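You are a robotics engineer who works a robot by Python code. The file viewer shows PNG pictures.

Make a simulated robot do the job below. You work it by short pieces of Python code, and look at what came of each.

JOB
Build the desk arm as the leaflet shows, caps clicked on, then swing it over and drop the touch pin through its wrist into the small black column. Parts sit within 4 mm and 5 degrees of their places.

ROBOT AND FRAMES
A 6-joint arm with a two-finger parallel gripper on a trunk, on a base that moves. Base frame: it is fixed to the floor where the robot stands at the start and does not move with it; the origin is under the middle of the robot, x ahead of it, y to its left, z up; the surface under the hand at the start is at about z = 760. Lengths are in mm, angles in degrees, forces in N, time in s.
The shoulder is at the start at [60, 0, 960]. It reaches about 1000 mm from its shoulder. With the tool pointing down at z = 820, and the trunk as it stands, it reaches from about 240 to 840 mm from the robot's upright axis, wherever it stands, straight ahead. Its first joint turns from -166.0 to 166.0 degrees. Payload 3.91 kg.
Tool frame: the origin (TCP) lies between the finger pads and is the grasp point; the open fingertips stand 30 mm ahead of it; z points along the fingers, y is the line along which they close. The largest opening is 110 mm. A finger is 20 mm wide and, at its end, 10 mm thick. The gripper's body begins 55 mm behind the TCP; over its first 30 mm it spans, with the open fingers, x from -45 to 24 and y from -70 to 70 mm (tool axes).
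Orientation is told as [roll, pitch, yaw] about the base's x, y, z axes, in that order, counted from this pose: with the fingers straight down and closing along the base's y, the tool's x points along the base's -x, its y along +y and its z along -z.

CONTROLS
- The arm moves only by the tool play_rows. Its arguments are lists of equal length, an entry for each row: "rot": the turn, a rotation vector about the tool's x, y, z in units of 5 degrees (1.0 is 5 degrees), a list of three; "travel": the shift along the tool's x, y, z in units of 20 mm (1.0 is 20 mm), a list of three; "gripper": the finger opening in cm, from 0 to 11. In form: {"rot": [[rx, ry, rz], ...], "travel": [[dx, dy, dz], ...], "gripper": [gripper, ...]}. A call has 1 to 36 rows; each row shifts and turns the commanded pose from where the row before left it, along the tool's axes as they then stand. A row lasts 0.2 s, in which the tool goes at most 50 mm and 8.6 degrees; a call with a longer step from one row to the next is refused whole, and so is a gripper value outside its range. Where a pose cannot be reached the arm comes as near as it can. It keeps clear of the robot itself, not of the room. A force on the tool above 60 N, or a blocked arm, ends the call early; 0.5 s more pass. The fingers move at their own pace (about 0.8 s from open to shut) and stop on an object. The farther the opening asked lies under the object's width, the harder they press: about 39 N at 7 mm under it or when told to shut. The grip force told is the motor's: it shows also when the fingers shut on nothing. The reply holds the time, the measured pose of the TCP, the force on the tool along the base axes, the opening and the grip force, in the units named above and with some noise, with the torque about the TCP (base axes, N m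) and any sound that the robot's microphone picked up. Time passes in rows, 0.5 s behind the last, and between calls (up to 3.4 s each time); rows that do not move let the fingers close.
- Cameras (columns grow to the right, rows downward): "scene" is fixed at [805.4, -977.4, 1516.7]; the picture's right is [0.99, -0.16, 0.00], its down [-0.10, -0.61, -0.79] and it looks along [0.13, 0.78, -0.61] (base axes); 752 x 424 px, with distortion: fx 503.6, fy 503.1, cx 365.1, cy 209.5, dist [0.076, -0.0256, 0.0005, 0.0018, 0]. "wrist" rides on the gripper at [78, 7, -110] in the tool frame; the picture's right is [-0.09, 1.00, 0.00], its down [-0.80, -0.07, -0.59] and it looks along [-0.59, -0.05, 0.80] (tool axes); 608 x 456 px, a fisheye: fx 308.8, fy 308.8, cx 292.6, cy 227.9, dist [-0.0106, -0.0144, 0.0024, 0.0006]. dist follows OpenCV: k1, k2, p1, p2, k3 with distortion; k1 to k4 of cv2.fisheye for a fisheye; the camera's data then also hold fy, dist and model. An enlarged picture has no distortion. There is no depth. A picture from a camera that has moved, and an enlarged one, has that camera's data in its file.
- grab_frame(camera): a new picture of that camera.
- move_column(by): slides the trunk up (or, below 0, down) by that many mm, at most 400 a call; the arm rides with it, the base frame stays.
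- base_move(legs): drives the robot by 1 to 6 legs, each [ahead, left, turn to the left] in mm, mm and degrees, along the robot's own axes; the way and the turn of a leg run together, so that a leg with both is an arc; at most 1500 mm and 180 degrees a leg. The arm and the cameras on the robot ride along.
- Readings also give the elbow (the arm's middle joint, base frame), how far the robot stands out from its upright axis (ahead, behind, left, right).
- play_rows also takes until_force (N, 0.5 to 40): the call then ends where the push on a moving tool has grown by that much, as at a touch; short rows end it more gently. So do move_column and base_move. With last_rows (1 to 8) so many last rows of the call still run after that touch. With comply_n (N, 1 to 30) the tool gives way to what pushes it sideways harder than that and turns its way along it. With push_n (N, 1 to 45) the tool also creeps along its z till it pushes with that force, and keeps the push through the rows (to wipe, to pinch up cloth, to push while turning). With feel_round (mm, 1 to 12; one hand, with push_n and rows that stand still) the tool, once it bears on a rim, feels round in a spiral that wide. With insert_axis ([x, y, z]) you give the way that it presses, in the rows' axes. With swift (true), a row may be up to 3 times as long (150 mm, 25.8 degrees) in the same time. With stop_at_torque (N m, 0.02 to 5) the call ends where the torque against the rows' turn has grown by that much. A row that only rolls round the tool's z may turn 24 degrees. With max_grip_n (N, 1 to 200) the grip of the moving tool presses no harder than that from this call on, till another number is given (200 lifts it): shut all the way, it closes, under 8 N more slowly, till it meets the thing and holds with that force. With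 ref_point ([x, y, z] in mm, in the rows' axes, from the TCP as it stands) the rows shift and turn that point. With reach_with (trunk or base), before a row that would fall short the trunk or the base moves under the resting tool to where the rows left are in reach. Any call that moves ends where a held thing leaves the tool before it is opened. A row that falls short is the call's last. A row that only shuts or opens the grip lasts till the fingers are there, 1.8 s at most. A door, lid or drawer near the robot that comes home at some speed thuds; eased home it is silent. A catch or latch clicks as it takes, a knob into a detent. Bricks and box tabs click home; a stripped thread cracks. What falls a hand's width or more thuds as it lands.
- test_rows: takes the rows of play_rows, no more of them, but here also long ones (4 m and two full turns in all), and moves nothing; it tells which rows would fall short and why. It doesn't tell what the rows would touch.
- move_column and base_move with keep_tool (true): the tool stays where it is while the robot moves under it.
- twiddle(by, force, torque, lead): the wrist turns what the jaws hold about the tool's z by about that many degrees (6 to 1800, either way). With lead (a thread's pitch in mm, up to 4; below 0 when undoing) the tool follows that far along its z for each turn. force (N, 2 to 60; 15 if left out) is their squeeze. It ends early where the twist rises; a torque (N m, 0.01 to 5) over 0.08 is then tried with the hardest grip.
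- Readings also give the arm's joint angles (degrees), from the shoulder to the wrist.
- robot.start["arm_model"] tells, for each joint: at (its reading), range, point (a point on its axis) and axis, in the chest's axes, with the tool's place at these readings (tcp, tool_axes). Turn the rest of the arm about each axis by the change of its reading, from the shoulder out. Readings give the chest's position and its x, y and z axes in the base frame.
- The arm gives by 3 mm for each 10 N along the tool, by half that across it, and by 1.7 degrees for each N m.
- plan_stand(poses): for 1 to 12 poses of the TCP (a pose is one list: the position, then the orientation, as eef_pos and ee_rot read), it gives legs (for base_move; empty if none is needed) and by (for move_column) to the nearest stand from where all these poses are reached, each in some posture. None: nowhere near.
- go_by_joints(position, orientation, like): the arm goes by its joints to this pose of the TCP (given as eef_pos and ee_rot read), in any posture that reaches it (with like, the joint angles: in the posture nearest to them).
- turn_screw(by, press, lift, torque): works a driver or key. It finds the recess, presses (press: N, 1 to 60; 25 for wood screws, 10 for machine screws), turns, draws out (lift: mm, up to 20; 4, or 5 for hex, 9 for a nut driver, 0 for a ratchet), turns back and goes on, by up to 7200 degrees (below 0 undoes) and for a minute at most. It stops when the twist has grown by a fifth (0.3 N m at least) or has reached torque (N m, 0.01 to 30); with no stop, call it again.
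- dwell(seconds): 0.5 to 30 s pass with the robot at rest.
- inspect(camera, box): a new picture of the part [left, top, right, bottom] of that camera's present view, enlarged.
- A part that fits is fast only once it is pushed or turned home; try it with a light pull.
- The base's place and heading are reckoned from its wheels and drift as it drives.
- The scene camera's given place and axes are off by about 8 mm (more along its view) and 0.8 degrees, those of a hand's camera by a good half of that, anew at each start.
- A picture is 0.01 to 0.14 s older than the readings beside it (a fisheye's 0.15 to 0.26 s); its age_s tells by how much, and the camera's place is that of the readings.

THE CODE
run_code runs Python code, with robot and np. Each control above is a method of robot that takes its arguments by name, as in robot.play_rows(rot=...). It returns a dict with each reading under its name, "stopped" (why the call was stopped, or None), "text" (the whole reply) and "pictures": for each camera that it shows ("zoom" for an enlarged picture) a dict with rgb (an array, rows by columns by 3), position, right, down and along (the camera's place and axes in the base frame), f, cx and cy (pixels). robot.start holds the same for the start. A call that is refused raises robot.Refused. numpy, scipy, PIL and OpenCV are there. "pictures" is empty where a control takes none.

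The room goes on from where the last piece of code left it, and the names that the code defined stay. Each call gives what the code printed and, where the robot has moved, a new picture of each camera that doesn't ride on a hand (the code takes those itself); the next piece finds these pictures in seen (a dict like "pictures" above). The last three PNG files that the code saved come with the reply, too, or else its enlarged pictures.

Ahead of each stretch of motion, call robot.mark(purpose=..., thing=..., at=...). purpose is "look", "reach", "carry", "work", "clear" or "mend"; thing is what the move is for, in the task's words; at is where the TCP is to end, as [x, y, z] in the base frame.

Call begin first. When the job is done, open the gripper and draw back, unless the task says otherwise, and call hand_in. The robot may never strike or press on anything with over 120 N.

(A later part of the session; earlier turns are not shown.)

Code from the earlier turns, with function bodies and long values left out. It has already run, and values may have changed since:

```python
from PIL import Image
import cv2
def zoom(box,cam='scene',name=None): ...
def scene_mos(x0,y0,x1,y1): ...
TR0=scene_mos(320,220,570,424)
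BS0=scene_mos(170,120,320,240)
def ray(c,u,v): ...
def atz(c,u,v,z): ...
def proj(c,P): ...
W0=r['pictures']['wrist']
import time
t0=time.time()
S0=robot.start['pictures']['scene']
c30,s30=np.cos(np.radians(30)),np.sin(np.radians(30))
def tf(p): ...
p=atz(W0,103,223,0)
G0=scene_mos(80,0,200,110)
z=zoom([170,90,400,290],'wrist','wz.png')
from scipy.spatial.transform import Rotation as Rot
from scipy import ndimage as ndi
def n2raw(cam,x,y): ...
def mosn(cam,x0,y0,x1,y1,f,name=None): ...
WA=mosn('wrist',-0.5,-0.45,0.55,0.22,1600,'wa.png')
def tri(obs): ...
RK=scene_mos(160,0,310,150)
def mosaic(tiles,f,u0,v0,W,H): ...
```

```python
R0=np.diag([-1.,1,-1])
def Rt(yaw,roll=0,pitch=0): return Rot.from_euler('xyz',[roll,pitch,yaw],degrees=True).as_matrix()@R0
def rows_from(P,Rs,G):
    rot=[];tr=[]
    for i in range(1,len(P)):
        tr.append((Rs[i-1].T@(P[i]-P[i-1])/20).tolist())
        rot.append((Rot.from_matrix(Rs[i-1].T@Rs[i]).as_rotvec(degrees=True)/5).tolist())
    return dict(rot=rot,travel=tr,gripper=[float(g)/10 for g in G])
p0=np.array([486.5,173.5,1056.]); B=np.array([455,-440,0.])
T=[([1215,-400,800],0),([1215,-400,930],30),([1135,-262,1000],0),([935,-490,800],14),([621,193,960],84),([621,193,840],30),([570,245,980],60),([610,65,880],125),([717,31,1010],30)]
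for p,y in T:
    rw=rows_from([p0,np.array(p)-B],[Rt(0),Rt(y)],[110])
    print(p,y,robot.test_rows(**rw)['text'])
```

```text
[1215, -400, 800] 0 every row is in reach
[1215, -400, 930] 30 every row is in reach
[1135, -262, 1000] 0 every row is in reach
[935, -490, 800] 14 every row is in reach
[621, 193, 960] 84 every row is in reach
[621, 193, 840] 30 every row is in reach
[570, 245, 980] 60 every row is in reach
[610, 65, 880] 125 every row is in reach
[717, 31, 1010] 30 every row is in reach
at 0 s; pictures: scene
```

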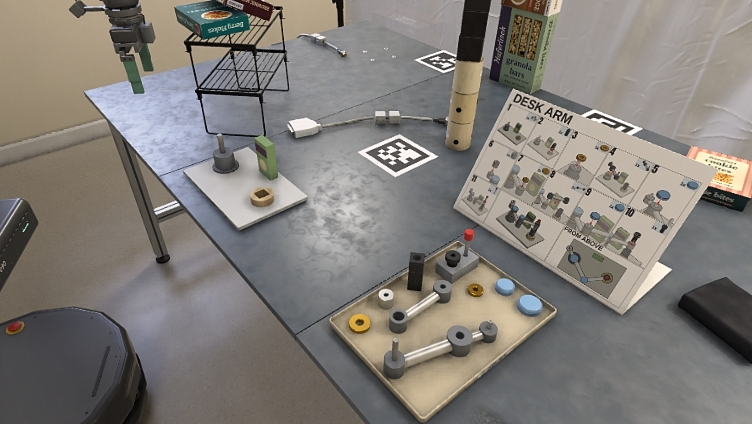

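```python
def show(r): print(r['text'])
robot.mark(purpose='reach',thing='small black column',at=[937,-267,1056])
r=robot.base_move(legs=[[450,-440,0]]); show(r); print(r['pictures'].keys())
w=robot.grab_frame(camera='wrist')['pictures']['wrist']; print(w['position'],w['along'].tolist(),w['right'].tolist())
Image.fromarray(w['rgb']).resize((1216,912),Image.LANCZOS).save('w.png')
```

```text
time_s: 3.8
eef_pos: [940.8, -274.9, 1057.5]
ee_rot: [-0.1, 0.1, -0.5]
ft_force: [-0.2, 0.3, -0.4]
wrist_torque: [0.04, 0.02, -0.01]
finger_gap: 109.9
grip_force: 0.1
joint angles: [-30.2, 21.5, 0.0, 79.2, 0.0, 79.3, 30.2]
elbow: [609.1, -390.7, 1378.9]
trunk travel left (down, up): [-375.0, 165.0]
robot x, y, heading: [448.5, -442.8, -0.5]
stands out: [536.0, 280.0, 280.0, 280.0]
chest position: [452.1, -443.5, 959.8]
chest axes: [[1.0, -0.0085, -0.0008], [0.0085, 1.0, -0.0006], [0.0008, 0.0006, 1.0]]
dict_keys([])
[ 861.6 -267.5 1166.7] [0.5903, -0.0587, -0.805] [0.0958, 0.9954, -0.0024]
at 4 s; pictures: scene, w.png
```

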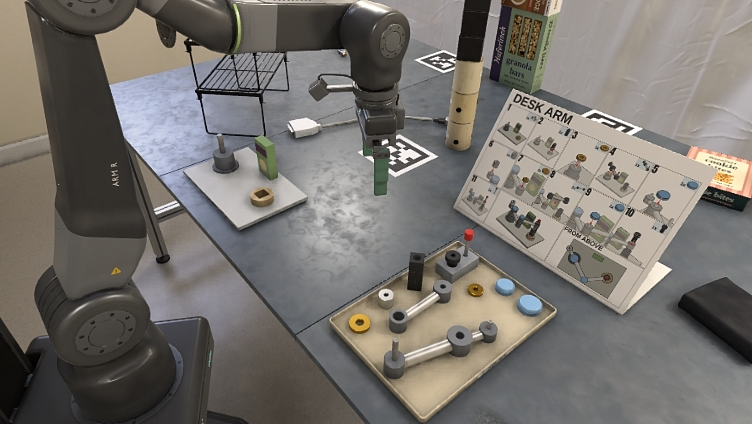

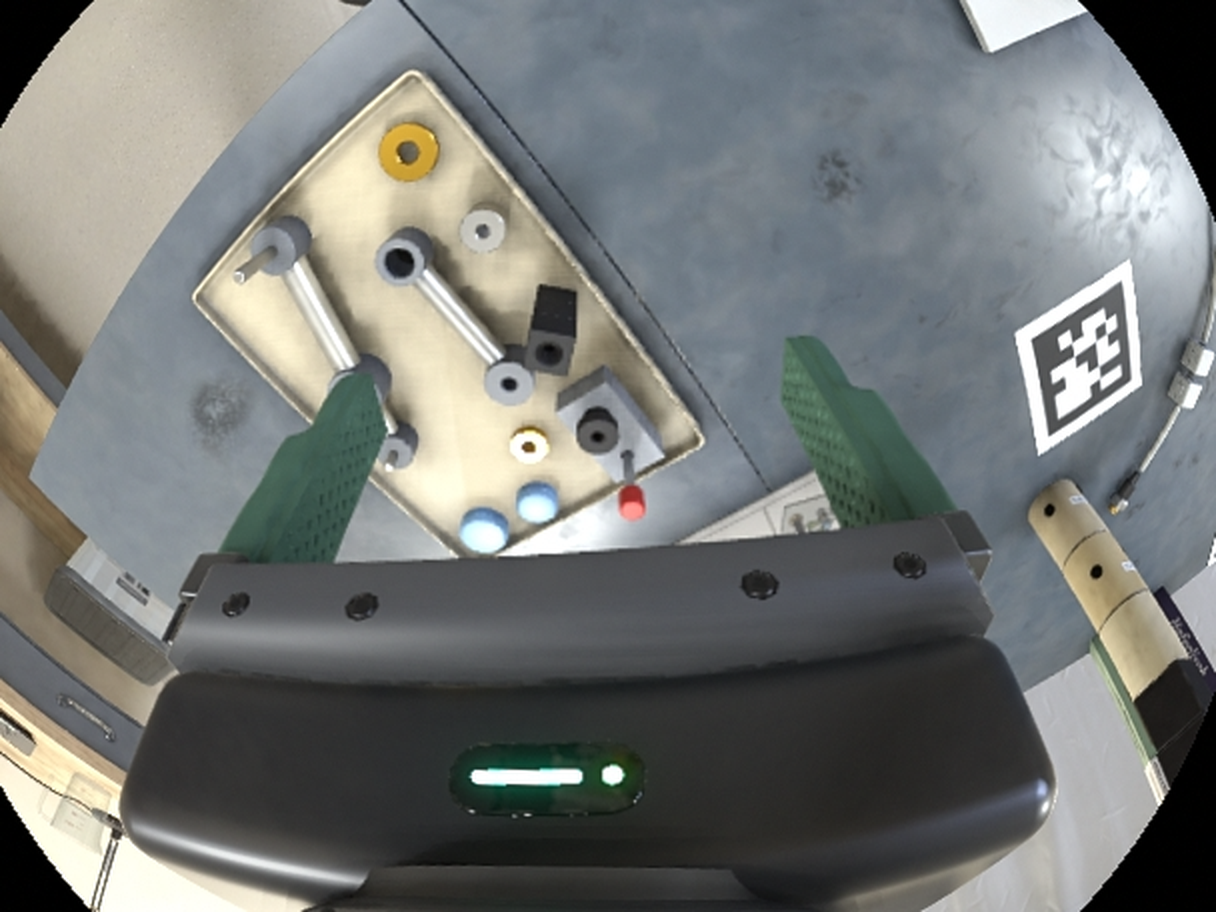

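```python
LOG=[]
for i in range(3):
    r=robot.dwell(seconds=0.5); w=robot.grab_frame(camera='wrist')['pictures']['wrist']
    LOG.append((r,{k:v for k,v in w.items() if k!='rgb'}))
    print(r['time_s'],r['eef_pos'],r['ee_rot'],r['chest position'],r['joint angles'],w['position'],w['along'].tolist(),w['right'].tolist())
WB=mosn('wrist',-0.85,-0.85,0.55,0.22,1300,'wb.png')
print(WB['position'],WB['along'].tolist())
G1=scene_mos(335,90,425,205); Image.fromarray(G1['rgb']).save('g.png')
```

```text
4.3 [940.8, -274.9, 1057.5] [-0.1, 0.1, -0.5] [452.0, -443.5, 959.8] [-30.2, 21.5, 0.0, 79.2, 0.0, 79.3, 30.2] [ 861.5 -267.5 1166.7] [0.5904, -0.0588, -0.8049] [0.0959, 0.9954, -0.0023]
4.8 [940.8, -274.9, 1057.5] [-0.1, 0.1, -0.5] [452.0, -443.5, 959.8] [-30.2, 21.5, 0.0, 79.2, 0.0, 79.3, 30.2] [ 861.5 -267.5 1166.8] [0.5905, -0.0588, -0.8049] [0.0959, 0.9954, -0.0023]
5.3 [940.8, -274.9, 1057.5] [-0.1, 0.1, -0.5] [452.0, -443.5, 959.8] [-30.2, 21.5, 0.0, 79.2, 0.0, 79.3, 30.2] [ 861.5 -267.5 1166.7] [0.5904, -0.0588, -0.8049] [0.0959, 0.9954, -0.0023]
[ 861.5 -267.5 1166.7] [0.5904, -0.0588, -0.8049]
at 5 s; pictures: scene, wb.png, g.png
```

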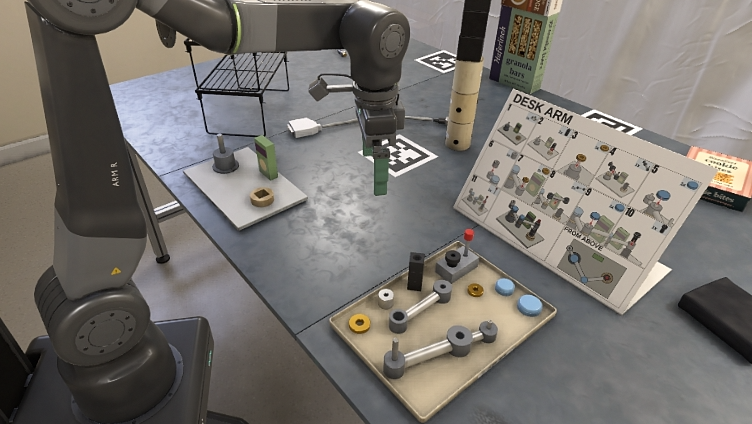

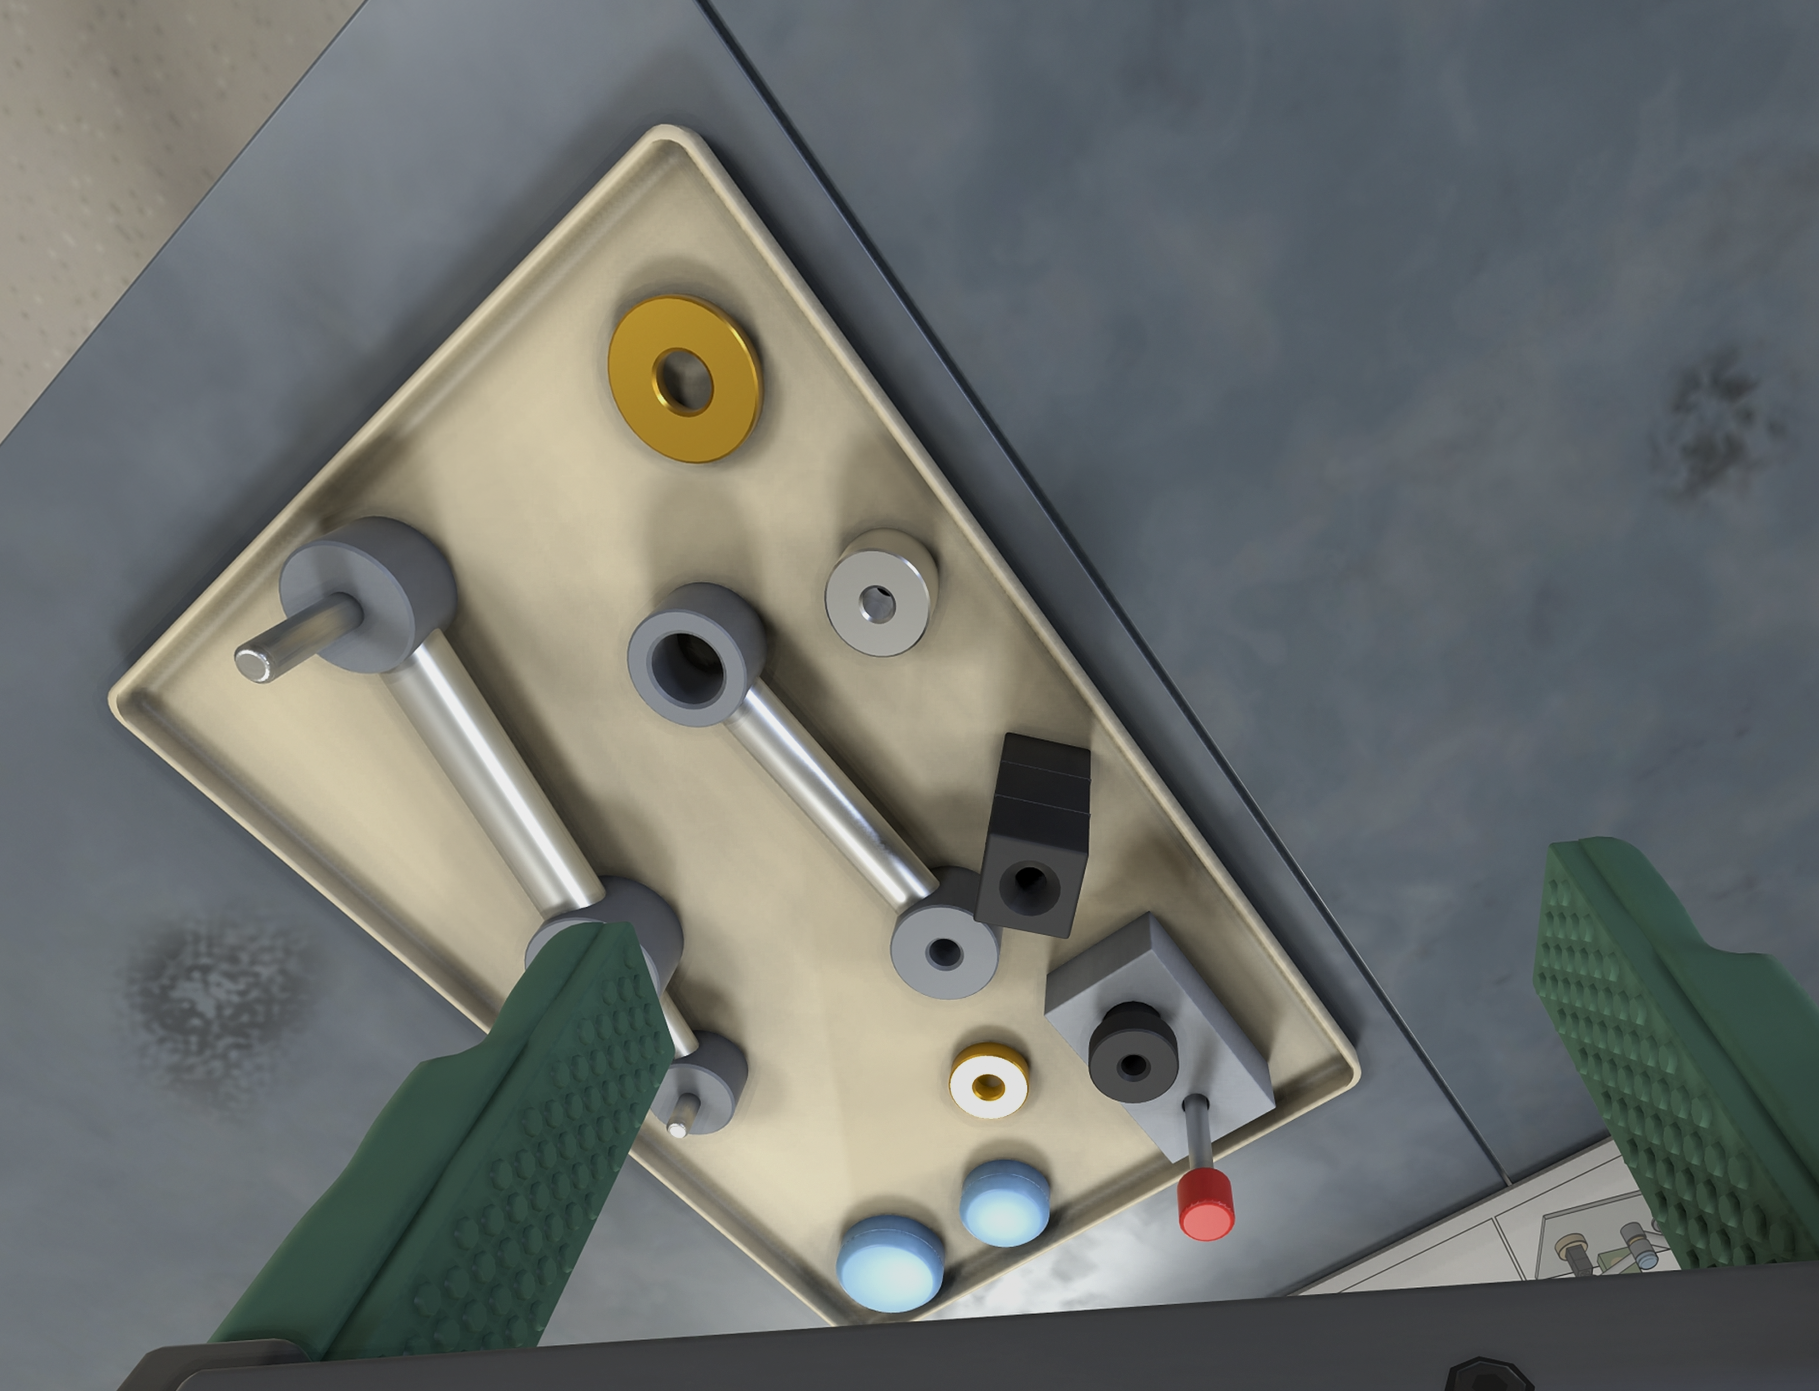

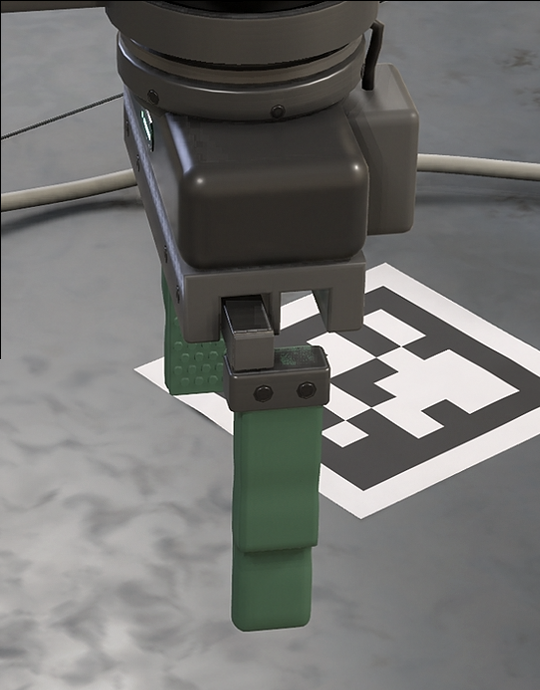

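```python
def rv(v): return cv2.Rodrigues(np.radians(np.array(v,float)))[0]
def ortho(r,a):
    a=np.array(a,float);a/=np.linalg.norm(a); r=np.array(r,float); r=r-a*(r@a); r/=np.linalg.norm(r)
    return np.c_[r,np.cross(a,r),a]
RHE0=ortho([-0.0872,0.9962,0],[-0.5915,-0.0518,0.8045]); THE0=np.array([78.,6.8,-110])
RS0=ortho(S0['right'],S0['along']); PS0=np.array(S0['position'])
P={}; PRI={}; POSE={}; IMG={}; FE=[]
def par(n,v,sig=None):
    P[n]=np.atleast_1d(np.array(v,float))
    if sig is not None: PRI[n]=(P[n].copy(),np.broadcast_to(np.array(sig,float),P[n].shape).copy())
par('S',[0]*6,[8,8,8,.8,.8,.8]); par('H',[0]*6,[4,4,4,.45,.45,.45])
def addpose(k,r,c=None,sig=(.8,.8,.8,.1,.1,.1)):
    p=np.array(r['eef_pos'],float); e=r['ee_rot']; R=Rt(e[2],e[0],e[1])
    if c is not None:
        R2=ortho(c['right'],c['along'])@RHE0.T; R=Rot.from_matrix([R,R2]).mean().as_matrix()
        p=(p+np.array(c['position'])-R@THE0)/2
    POSE[k]=(p,R); par('T'+k,[0]*6,sig)
def tool(k,Q=None):
    Q=Q or P; p,R=POSE[k]; d=Q['T'+k]; return p+d[:3],rv(d[3:])@R
def campose(im,Q=None):
    Q=Q or P; c=IMG[im]
    if c['cam']=='scene': return PS0+Q['S'][:3],rv(Q['S'][3:])@RS0
    p,R=tool(c['pose'],Q); return p+R@(THE0+Q['H'][:3]),R@rv(Q['H'][3:])@RHE0
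def pj(im,X,Q=None,cp=None):
    p,R=cp or campose(im,Q); c=IMG[im]; q=(np.atleast_2d(X)-p)@R
    return q[:,:2]/q[:,2:]*c['f']+[c['cx'],c['cy']]
def cal(im):
    p,R=campose(im); c=dict(IMG[im]); c.update(position=p,right=R[:,0],down=R[:,1],along=R[:,2]); return c
def addimg(n,c,cam,pose=None): c['cam']=cam; c['pose']=pose; IMG[n]=c
def addpt(im,fn,uv,sig=1.5,tag=''):
    FE.append(dict(im=im,fn=lambda Q,cp,fn=fn:np.array([fn(Q),fn(Q)]),obs=np.array([uv,uv],float),nrm=np.eye(2),sig=sig,tag=tag,pt=True))
class Rec(dict):
    def __init__(s,d): super().__init__(d); s.used=set()
    def __getitem__(s,k): s.used.add(k); return super().__getitem__(k)
def fres(f,Q):
    cp=campose(f['im'],Q); return ((pj(f['im'],f['fn'](Q,cp),Q,cp)-f['obs'])*f['nrm']).sum(1)/f['sig']
COV={}
def solve(free=None,feats=None,it=8,verbose=True):
    feats=[f for f in (FE if feats is None else feats) if f.get('obs') is not None and len(f['obs'])]
    for f in feats: q=Rec(P); fres(f,q); f['dep']=q.used
    if free is None: free=[k for k in P if any(k in f['dep'] for f in feats)]
    feats=[f for f in feats if f['dep']&set(free)]
    ix={};n=0
    for k in free: ix[k]=n; n+=len(P[k])
    for _ in range(it):
        A=np.eye(n)*1e-5; b=np.zeros(n)
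        for f in feats:
            r0=fres(f,P); cols=[];J=[]
            for k in f['dep']:
                if k not in ix: continue
                for j in range(len(P[k])):
                    P[k][j]+=1e-3; J.append((fres(f,P)-r0)/1e-3); P[k][j]-=1e-3; cols.append(ix[k]+j)
            J=np.array(J).T; s=f.get('rob',2.5*f['sig'])/f['sig']; w=1/(1+(r0/s)**2) if _>0 or not f.get('pt') else np.ones(len(r0))
            if f.get('pt'): w=np.sqrt(w)
            A[np.ix_(cols,cols)]+=J.T@(J*w[:,None]); b[cols]+=J.T@(r0*w)
        for k in free:
            if k in PRI:
                m,s=PRI[k]; i=np.arange(len(m))+ix[k]; A[i,i]+=1/s**2; b[i]+=(P[k]-m)/s**2
        d=-np.linalg.solve(A,b)
        for k in free: P[k]+=d[ix[k]:ix[k]+len(P[k])]
        if np.abs(d).max()<2e-3: break
    C=np.sqrt(np.diag(np.linalg.inv(A)))
    for k in free: COV[k]=C[ix[k]:ix[k]+len(P[k])]
    if verbose:
        for k in free: print(k,P[k],'+-',COV[k])
def report(ims=None,th=0):
    for f in FE:
        if (ims is None or f['im'] in ims) and f.get('obs') is not None and len(f['obs']):
            r=fres(f,P)*f['sig']
            if np.sqrt(np.mean(r**2))>=th: print(f['im'],f['tag'],len(r),'mean %.2f rms %.2f'%(r.mean(),np.sqrt(np.mean(r**2))))
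addpose('A',robot.start,WA,(5,5,.8,.1,.1,.4)); addpose('B',LOG[-1][0],WB)
addimg('BS0',BS0,'scene');addimg('TR0',TR0,'scene');addimg('G0',G0,'scene','A');addimg('G1',G1,'scene','B');addimg('WA',WA,'wrist','A');addimg('WB',WB,'wrist','B')
def pair(n,*obs):
    par(n,tri([(cal(i),*uv) for i,uv in obs])[0])
    for i,uv in obs: addpt(i,lambda Q,n=n:Q[n],uv,tag=n)
for n,a,b in [('w1',(236,606),(682,382)),('wt',(394,443),(877,604)),('col',(581,221),(1029,888)),('f1',(732,394),(944,952)),('f2',(468,570),(688,668)),('w2',(929,405),(988,1087)),('sl',(796,208),(1133,1065)),('pin',(891,68),(1207,1219)),('ep',(451,713),(254,665)),('tp',(1012,599),(677,1130)),('b1',(695,250),(1156,950)),('b2',(792,322),(1045,1012)),('b3',(950,220),(1173,1163)),('b4',(856,152),(1275,1107)),('cb',(522,413),(1005,733))]:
    pair('p_'+n,('TR0',a),('WB',b))
for n,a,b in [('c1',(86,301),(881,86)),('c2',(469,160),(1236,628)),('ptip',(302,89),(931,692)),('s1',(501,436),(396,793)),('s2',(563,411),(460,851)),('s3',(599,442),(394,891)),('s4',(536,469),(329,835)),('g3',(537,305),(810,752))]:
    pair('p_'+n,('BS0',a),('WA',b))
def T2W(k,x,Q=None): p,R=tool(k,Q); return np.asarray(x,float)@R.T+p
par('fw',[9.6],[.5])
for im,k,sx,sy,uv in [('WA','A',1,-1,(216,496)),('WA','A',-1,-1,(271,654)),('WA','A',1,1,(1347,399)),('WA','A',-1,1,(1326,568)),('G0','A',1,1,(404,437)),('G0','A',-1,1,(459,435)),('G1','B',1,1,(169,395))]:
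    addpt(im,lambda Q,k=k,sx=sx,sy=sy:T2W(k,[sx*Q['fw'][0],sy*55,30],Q),uv,2,'finger')
solve(); report(th=1)
```

```text
S [  6.    -2.88 -11.74   0.04  -0.11   0.15] +- [3.24 4.71 5.05 0.27 0.27 0.2 ]
H [ 1.19  1.89 -0.69 -0.25  0.22  0.28] +- [0.77 1.06 0.49 0.3  0.3  0.18]
TA [ 5.16 -2.22 -0.15 -0.01  0.06 -0.39] +- [2.93 4.27 0.79 0.1  0.09 0.2 ]
TB [-0.19  0.09  0.26  0.01 -0.04  0.02] +- [0.79 0.79 0.78 0.1  0.09 0.1 ]
p_w1 [ 898.17 -381.82  773.76] +- [1.65 1.48 2.84]
p_wt [ 955.53 -338.5   790.32] +- [1.65 1.46 2.71]
p_col [1021.46 -302.03  842.7 ] +- [1.66 1.4  2.36]
p_f1 [1065.51 -338.34  794.18] +- [2.06 1.69 2.87]
p_f2 [ 966.91 -395.32  793.46] +- [1.73 1.55 2.7 ]
p_w2 [1134.7  -335.77  774.64] +- [2.51 1.94 3.25]
p_sl [1101.99 -279.71  815.82] +- [2.16 1.75 2.83]
p_pin [1136.17 -259.87  855.72] +- [2.24 1.7  2.61]
p_ep [ 941.06 -484.23  844.02] +- [1.6  1.68 2.41]
p_tp [1119.85 -441.24  805.79] +- [2.4  1.91 2.91]
p_b1 [1072.96 -269.21  791.44] +- [2.09 1.81 3.02]
p_b2 [1094.13 -308.54  791.96] +- [2.21 1.78 3.  ]
p_b3 [1162.54 -269.88  792.66] +- [2.62 2.04 3.27]
p_b4 [1141.14 -231.65  792.62] +- [2.5  2.13 3.3 ]
p_cb [1004.47 -310.86  766.65] +- [1.88 1.68 3.04]
p_c1 [518.56 190.9  770.55] +- [2.88 4.54 2.01]
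p_c2 [681.71 284.3  771.58] +- [2.62 4.94 2.48]
p_ptip [627.54 190.62 866.89] +- [2.47 4.42 1.66]
p_s1 [702.73  31.1  790.97] +- [2.03 4.22 2.29]
p_s2 [727.37  45.02 790.8 ] +- [1.98 4.28 2.36]
p_s3 [741.5   20.71 791.04] +- [1.91 4.23 2.43]
p_s4 [716.79   6.56 790.95] +- [1.95 4.18 2.37]
p_g3 [714.24 155.2  771.79] +- [2.25 4.59 2.41]
fw [9.44] +- [0.11]
TR0 p_b2 2 mean -0.25 rms 1.41
WB p_b2 2 mean 1.32 rms 1.54
G0 finger 2 mean 1.11 rms 1.13
G0 finger 2 mean -1.99 rms 2.83
at 5 s; pictures: none, as the robot has not moved
```

```python
from scipy.spatial import ConvexHull
TH=np.linspace(0,2*np.pi,96,endpoint=False); CS=np.c_[np.cos(TH),np.sin(TH),0*TH]; EZ=np.array([0,0,1.])
def rev(prof): return np.concatenate([CS*r+EZ*z for r,z in prof])
def cyl(R,z0,z1,c=0.5,cb=None):
    cb=c if cb is None else cb
    return rev([(R-cb,z0),(R,z0+cb),(R,z1-c),(R-c,z1)])
def box(a,b,z0,z1,c=0.0):
    if c==0: return np.array([[sx*a/2,sy*b/2,z] for sx in(-1,1) for sy in(-1,1) for z in(z0,z1)])
    o=[]
    for sx in(-1,1):
        for sy in(-1,1):
            for z,s in((z0,1),(z1,-1)):
                o+=[[sx*a/2,sy*(b/2-c),z+s*c],[sx*(a/2-c),sy*b/2,z+s*c],[sx*(a/2-c),sy*(b/2-c),z]]
    return np.array(o)
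def Rz(a): a=np.radians(a); return np.array([[np.cos(a),-np.sin(a),0],[np.sin(a),np.cos(a),0],[0,0,1]])
def gim(im):
    c=IMG[im]
    if 'g' not in c: c['g']=cv2.GaussianBlur(np.sqrt(c['rgb'].astype(np.float32)+4)*16,(0,0),0.8)
    return c['g']
def extract(f,rng=5,thr=2.0):
    im=f['im']; X=f['pts'](P); uv=pj(im,X)
    if f.get('line'): hv=np.array([0,1])
    else: hv=ConvexHull(uv).vertices
    a=uv[hv]; b=np.roll(a,-1,0); L=np.linalg.norm(b-a,axis=1)
    if f.get('line'): L=L[:1]
    cum=np.r_[0,np.cumsum(L)]; n=int(np.clip(cum[-1]/5,12,90))
    s=(np.arange(n)+.5)/n*cum[-1]; e=np.searchsorted(cum,s)-1; t=(s-cum[e])/L[e]
    tg=(b-a)[e]/L[e,None]; nr=np.c_[tg[:,1],-tg[:,0]]; p=a[e]+(b-a)[e]*t[:,None]
    i0=hv[e]; i1=np.roll(hv,-1)[e]
    keep=np.ones(n,bool)
    if f.get('ang'):
        an=np.degrees(np.arctan2(nr[:,1],nr[:,0])); keep=np.zeros(n,bool)
        for lo,hi in f['ang']: keep|=((an-lo)%360)<=(hi-lo)
    if f.get('sel'): keep&=f['sel'](X[i0]*(1-t[:,None])+X[i1]*t[:,None],p)
    for oc in f.get('occ',[]):
        q=pj(im,oc(P)) if callable(oc) else np.array(oc,float); eq=ConvexHull(q).equations
        keep&=(p@eq[:,:2].T+eq[:,2]).max(1)>4
    g=gim(im); Hh,Ww=g.shape[:2]; keep&=(p[:,0]>8)&(p[:,1]>8)&(p[:,0]<Ww-8)&(p[:,1]<Hh-8)
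    d=np.arange(-rng-1,rng+1.01,.25); pr=0
    for o in(-2,-1,0,1,2):
        q=p[:,None]+nr[:,None]*d[None,:,None]+tg[:,None]*o
        pr=pr+cv2.remap(g,q[...,0].astype(np.float32),q[...,1].astype(np.float32),cv2.INTER_CUBIC)/5
    gr=(pr[:,4:]-pr[:,:-4]); m=np.linalg.norm(gr,axis=2); dd=d[2:-2]
    if f.get('pol'): m=m*(np.sign(gr.sum(2))==f['pol'])
    m=ndi.gaussian_filter1d(m,1,axis=1)
    k=(m*np.exp(-.5*(dd/(1.2*rng))**2)).argmax(1); I=np.arange(n)
    for _ in range(4):
        k=np.clip(k,1,len(dd)-2); k=k+(m[I,k+1]>m[I,k])*1-((m[I,k-1]>m[I,k])&(m[I,k+1]<=m[I,k]))*1
    keep&=(k>0)&(k<len(dd)-1); k=np.clip(k,1,len(dd)-2); keep&=m[I,k]>f.get('thr',thr)
    off=dd[k]+.25*np.clip(.5*(m[I,k-1]-m[I,k+1])/(m[I,k-1]-2*m[I,k]+m[I,k+1]-1e-9),-1,1)
    f['obs']=(p+nr*off[:,None])[keep]; f['nrm']=nr[keep]; i0,i1,t=i0[keep],i1[keep],t[keep][:,None]
    def fn(Q,cp,f=f,i0=i0,i1=i1,t=t): X=f['pts'](Q); return X[i0]*(1-t)+X[i1]*t
    f['fn']=fn
def edge(im,tag,pts,sig=1.5,**kw):
    for f in list(FE):
        if f['im']==im and f['tag']==tag: FE[:]=[g for g in FE if g is not f]
    f=dict(im=im,tag=tag,pts=pts,sig=sig,rob=.8,obs=None,**kw); FE.append(f); return f
def fit(ims,free=None,rngs=(8,5,3),verbose=True,allf=False):
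    for i,rg in enumerate(rngs):
        for f in FE:
            if f['im'] in ims and 'pts' in f: extract(f,rg); f['rob']=max(.7,rg/4)
        solve(free,None if allf else [f for f in FE if f['im'] in ims],it=5,verbose=verbose and i==len(rngs)-1)
def overlay(im,name,crop=None,sc=1,gain=1,extra=[]):
    img=IMG[im]['rgb']; 
    if gain!=1: img=(255*(img/255.)**(1/gain)).astype(np.uint8)
    x0,y0,x1,y1=crop or (0,0,img.shape[1],img.shape[0])
    img=cv2.resize(img[y0:y1,x0:x1],None,fx=sc,fy=sc,interpolation=cv2.INTER_CUBIC).copy()
    cv=lambda uv:np.round(((uv-[x0,y0]+.5)*sc-.5)*16).astype(np.int32)
    for f in FE:
        if f['im']!=im or 'pts' not in f: continue
        uv=pj(im,f['pts'](P)); h=uv if f.get('line') else uv[ConvexHull(uv).vertices]
        if f['obs'] is None: cv2.polylines(img,[cv(h)],True,(0,255,0),1,cv2.LINE_AA,4); continue
        if len(f['obs'])==0: continue
        r=fres(f,P)*f['sig']
        for o,n_,e in zip(f['obs'],f['nrm'],r):
            cv2.circle(img,tuple(cv(o+n_*e).tolist()),20,(0,255,0) if abs(e)<1 else (255,0,0),-1,cv2.LINE_AA,4)
    for X in extra:
        uv=pj(im,X); cv2.polylines(img,[cv(uv[ConvexHull(uv).vertices])],True,(255,255,0),1,cv2.LINE_AA,4)
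    if name: Image.fromarray(img).save(name)
    return img
# ---- part shapes, origin at bottom centre
par('zf',[766.]); 
par('d_w1',[18,8,7.3]); par('d_w2',[14,8,5.5]); par('d_wt',[13,24,4.5]); par('d_col',[24,76,8])
par('d_f1',[16,28,5]); par('d_f2',[15,28,9.5]); par('Lf',[114.]); par('d_u1',[16,28,4.5,78]); par('d_u2',[20,28,7]); par('d_u3',[14.5,24,3.5,40]); par('Lu',[126.,60])
par('d_cs',[17,14]); par('d_cb',[21,14]); par('d_sl',[14,50,40,8,4.5]); par('d_pin',[8.5,90,72,3.3])
def ring(n,c=.6): return dict(out=lambda Q:cyl(Q[n][0],0,Q[n][1],c),hole=lambda Q:rev([(Q[n][2],Q[n][1])]))
def sh(fn,dx): return lambda Q:fn(Q)+np.array([dx(Q),0,0])
SH=dict(w1=ring('d_w1'),w2=ring('d_w2'),wt=ring('d_wt'),
 col=dict(out=lambda Q:box(Q['d_col'][0],Q['d_col'][0],0,Q['d_col'][1],.6),hole=lambda Q:rev([(Q['d_col'][2],Q['d_col'][1])])),
 fa=dict(out=ring('d_f1')['out'],hole=ring('d_f1')['hole'],out2=sh(ring('d_f2')['out'],lambda Q:Q['Lf'][0]),hole2=sh(ring('d_f2')['hole'],lambda Q:Q['Lf'][0])),
 ua=dict(out=ring('d_u2')['out'],hole=ring('d_u2')['hole'],eout=sh(ring('d_u1')['out'],lambda Q:Q['Lu'][0]),epin=sh(lambda Q:cyl(Q['d_u1'][2],Q['d_u1'][1],Q['d_u1'][3],1.2,0.01),lambda Q:Q['Lu'][0]),
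   tout=sh(lambda Q:cyl(Q['d_u3'][0],Q['tb'][0],Q['d_u3'][1],.6),lambda Q:-Q['Lu'][1]),tpin=sh(lambda Q:cyl(Q['d_u3'][2],Q['d_u3'][1],Q['d_u3'][3],1.,0.01),lambda Q:-Q['Lu'][1])),
 cs=dict(out=lambda Q:cyl(Q['d_cs'][0],0,Q['d_cs'][1],2,.6)),cb=dict(out=lambda Q:cyl(Q['d_cb'][0],0,Q['d_cb'][1],2,.6)),
 sl=dict(out=lambda Q:cyl(Q['d_sl'][0],Q['d_sl'][2],Q['d_sl'][1],.6),hole=lambda Q:rev([(Q['d_sl'][4],Q['d_sl'][1])]),stem=lambda Q:cyl(Q['d_sl'][3],0,Q['d_sl'][2],.01,1)),
 pin=dict(out=lambda Q:cyl(Q['d_pin'][0],Q['d_pin'][2],Q['d_pin'][1],1.2,.6),stem=lambda Q:cyl(Q['d_pin'][3],0,Q['d_pin'][2],.01,1)))
par('tb',[0.],[3])
def intray(n,fn): 
    def g(Q):
        x=Q['x_'+n]; X=fn(Q)
        if len(x)>2: X=X@Rz(x[2]).T
        return X+[x[0],x[1],Q['zf'][0]]
    return g
for n in['w1','w2','wt','sl','pin']: par('x_'+n,P['p_'+n][:2])
par('x_col',[*P['p_col'][:2],-12]); par('x_fa',[*P['p_f1'][:2],210.]); 
u2=atz(cal('TR0'),833,684,794); par('x_ua',[*u2[:2],193.5])
par('x_cs',tri([(cal('TR0'),1102,380),(cal('WB'),1006,1211)])[0][:2]); par('x_cb',tri([(cal('TR0'),1246,485),(cal('WB'),891,1272)])[0][:2])
print(tri([(cal('TR0'),1102,380),(cal('WB'),1006,1211)]),tri([(cal('TR0'),1246,485),(cal('WB'),891,1272)]))
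for im in['TR0','WB']:
    for n in SH:
        for k,fn in SH[n].items():
            if k!='stem': edge(im,n+'.'+k,intray(n,fn))
overlay('TR0','o1.png',(150,30,1350,970)); overlay('WB','o2.png',(200,270,1300,1330));
```

```text
(array([1192.84, -337.26,  778.05]), [0.5751359965242797, 0.5751359965242474]) (array([1220.32, -388.72,  778.78]), [0.8237502303465041, 0.8237502303464098])
at 5 s; pictures: o1.png, o2.png
```

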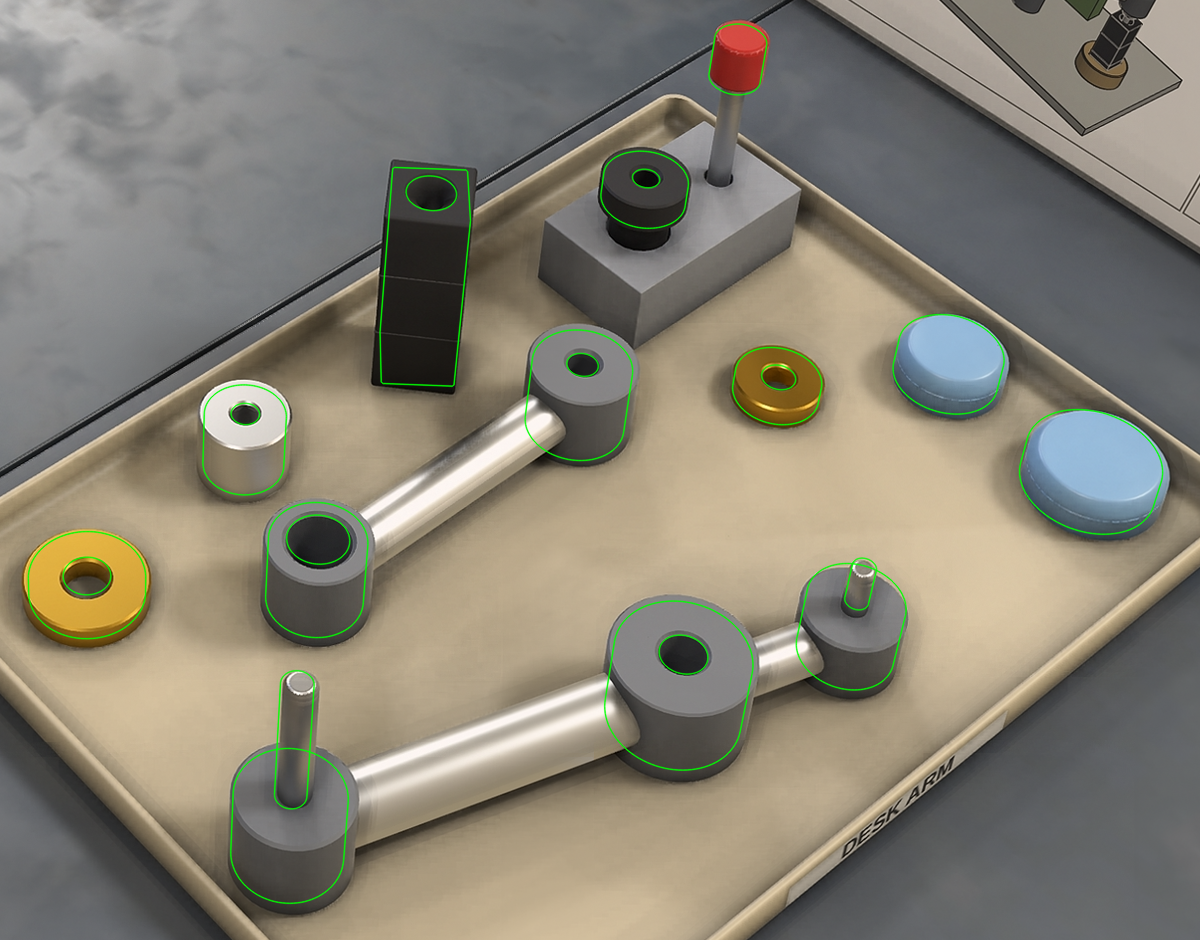

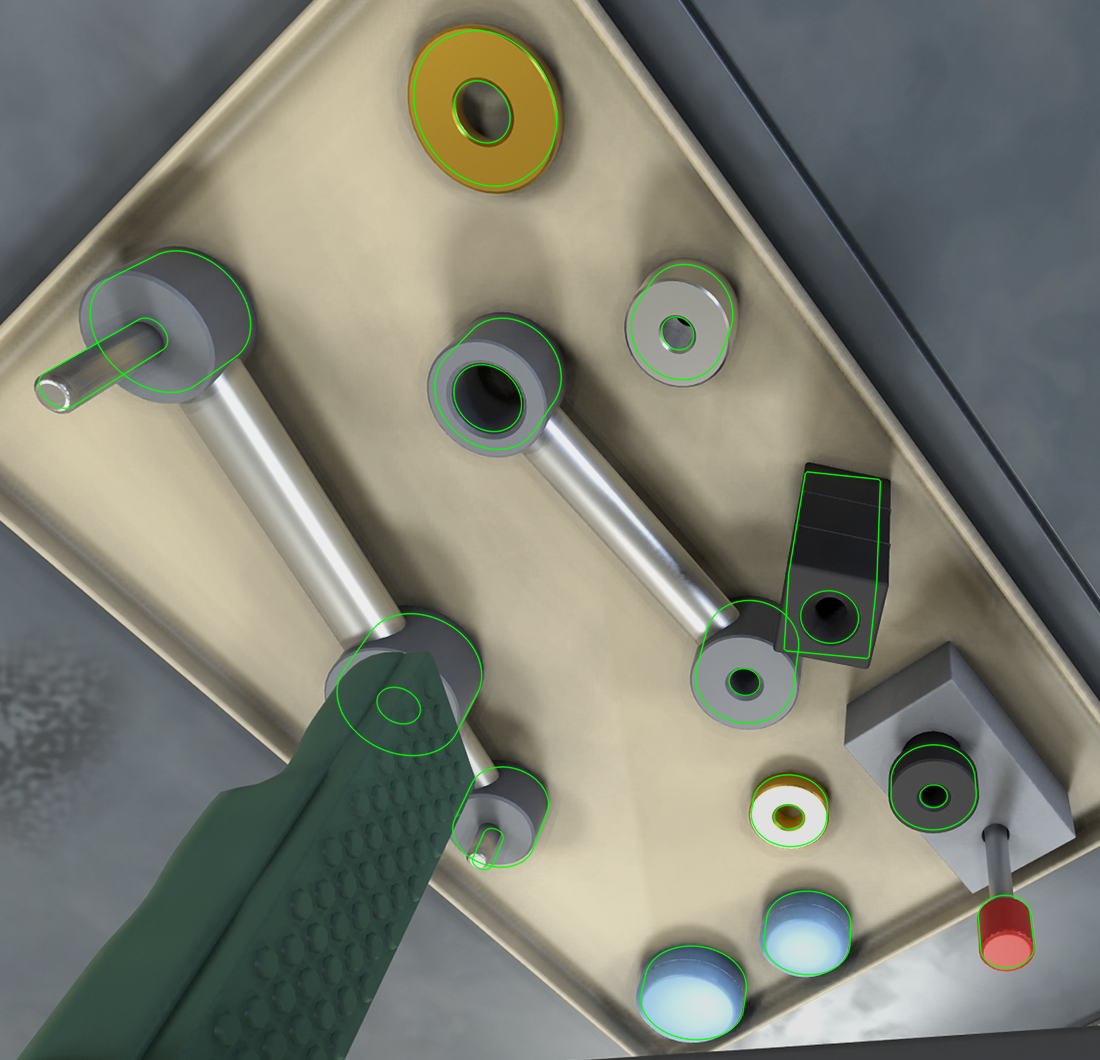

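```python
P['d_w1'][0]=19.3;P['d_w1'][2]=8;P['d_wt'][0]=14.3;P['d_col'][0]=27;P['d_col'][2]=8.7;P['d_f1'][0]=17;P['d_f2'][0]=16.5;P['d_f2'][2]=10;P['d_u1'][0]=17.7;P['d_u2'][0]=21.3;P['d_u3'][0]=15;P['d_cs'][0]=17.5;P['d_cb'][0]=21.5;P['zf'][0]=765.6
def tube(x0,x1,r,z): return np.concatenate([np.c_[0*TH+x,r*np.cos(TH),z+r*np.sin(TH)] for x in(x0,x1)])
OCC=dict(fa=[lambda Q:tube(13,Q['Lf'][0]-13,8.5,14)],ua=[lambda Q:tube(17,Q['Lu'][0]-14,11,14),lambda Q:tube(-18,-Q['Lu'][1]+12,8.5,14),SH['ua']['epin'],SH['ua']['tpin']])
fingL=[(560,925),(632,920),(680,1050),(530,1350),(200,1350),(420,1050)]
for f in FE:
    if 'pts' not in f: continue
    n,k=f['tag'].split('.'); f['occ']=[]
    if n in OCC and 'out' in k: f['occ']+=[intray(n,o) for o in OCC[n]]
    if f['im']=='WB':
        f['occ']+=[fingL]
        if n=='fa': f['occ']+=[intray('col',SH['col']['out'])]
    if 'pin' in k: f['sel']=lambda X,p:X[:,2]>P['zf'][0]+30
    if n in('sl','pin') and k=='out': f['occ']+=[intray(n,lambda Q,n=n:SH[n]['stem'](Q)*[1,1,.9])] if 0 else []
# plate: origin at pedestal axis on plate top; x toward socket
par('x_pl',[627.5,190.6,-60.4]); par('zp',[771.3]); par('d_pl',[-55,245,-93,93,8]); par('d_ped',[25,43,33,5,6,95]); par('d_sock',[189.,0,27.,19.5,28.3,0])
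def onpl(fn,k='x_pl'): return lambda Q:fn(Q)@Rz(Q[k][2]).T+[Q[k][0],Q[k][1],Q['zp'][0]]
def plbox(Q):
    a=Q['d_pl']; return box(a[1]-a[0],a[3]-a[2],-a[4],0,.6)+[(a[0]+a[1])/2,(a[2]+a[3])/2,0]
sockc=lambda Q:np.array([Q['d_sock'][0],0,0])
PL=dict(plate=plbox,ped=lambda Q:cyl(Q['d_ped'][0],Q['d_ped'][3],Q['d_ped'][1],.8,.01),flange=lambda Q:cyl(Q['d_ped'][2],0,Q['d_ped'][3],.8),
  pin=lambda Q:cyl(Q['d_ped'][4],Q['d_ped'][1],Q['d_ped'][5],1.5,.01),sock=lambda Q:cyl(Q['d_sock'][2],0,Q['d_sock'][3],.6)+sockc(Q),
  sq=lambda Q:box(Q['d_sock'][4],Q['d_sock'][4],Q['d_sock'][3],Q['d_sock'][3]+1e-3)@Rz(Q['d_sock'][5]).T+sockc(Q))
for im in['BS0','WA']:
    for k,fn in PL.items():
        f=edge(im,'pl.'+k,onpl(fn))
        if k=='ped': f['occ']=[onpl(PL['pin'])]
        if k=='flange': f['occ']=[onpl(PL['ped']),onpl(PL['pin'])]
        if k=='pin': f['sel']=lambda X,p:X[:,2]>P['zp'][0]+50
        if k=='plate': f['occ']=[[(505,100),(560,85),(630,135),(655,345),(603,362),(533,305)],onpl(PL['ped'])] if im=='BS0' else [[(0,650),(150,490),(220,490),(275,655),(100,1020),(0,1020)],[(668,828),(810,748),(856,798),(865,980),(650,985)],[(0,1015),(1680,905),(1680,1072),(0,1072)]]
overlay('BS0','o1.png'); overlay('WA','o2.png');
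```

```text
at 5 s; pictures: o1.png, o2.png
```

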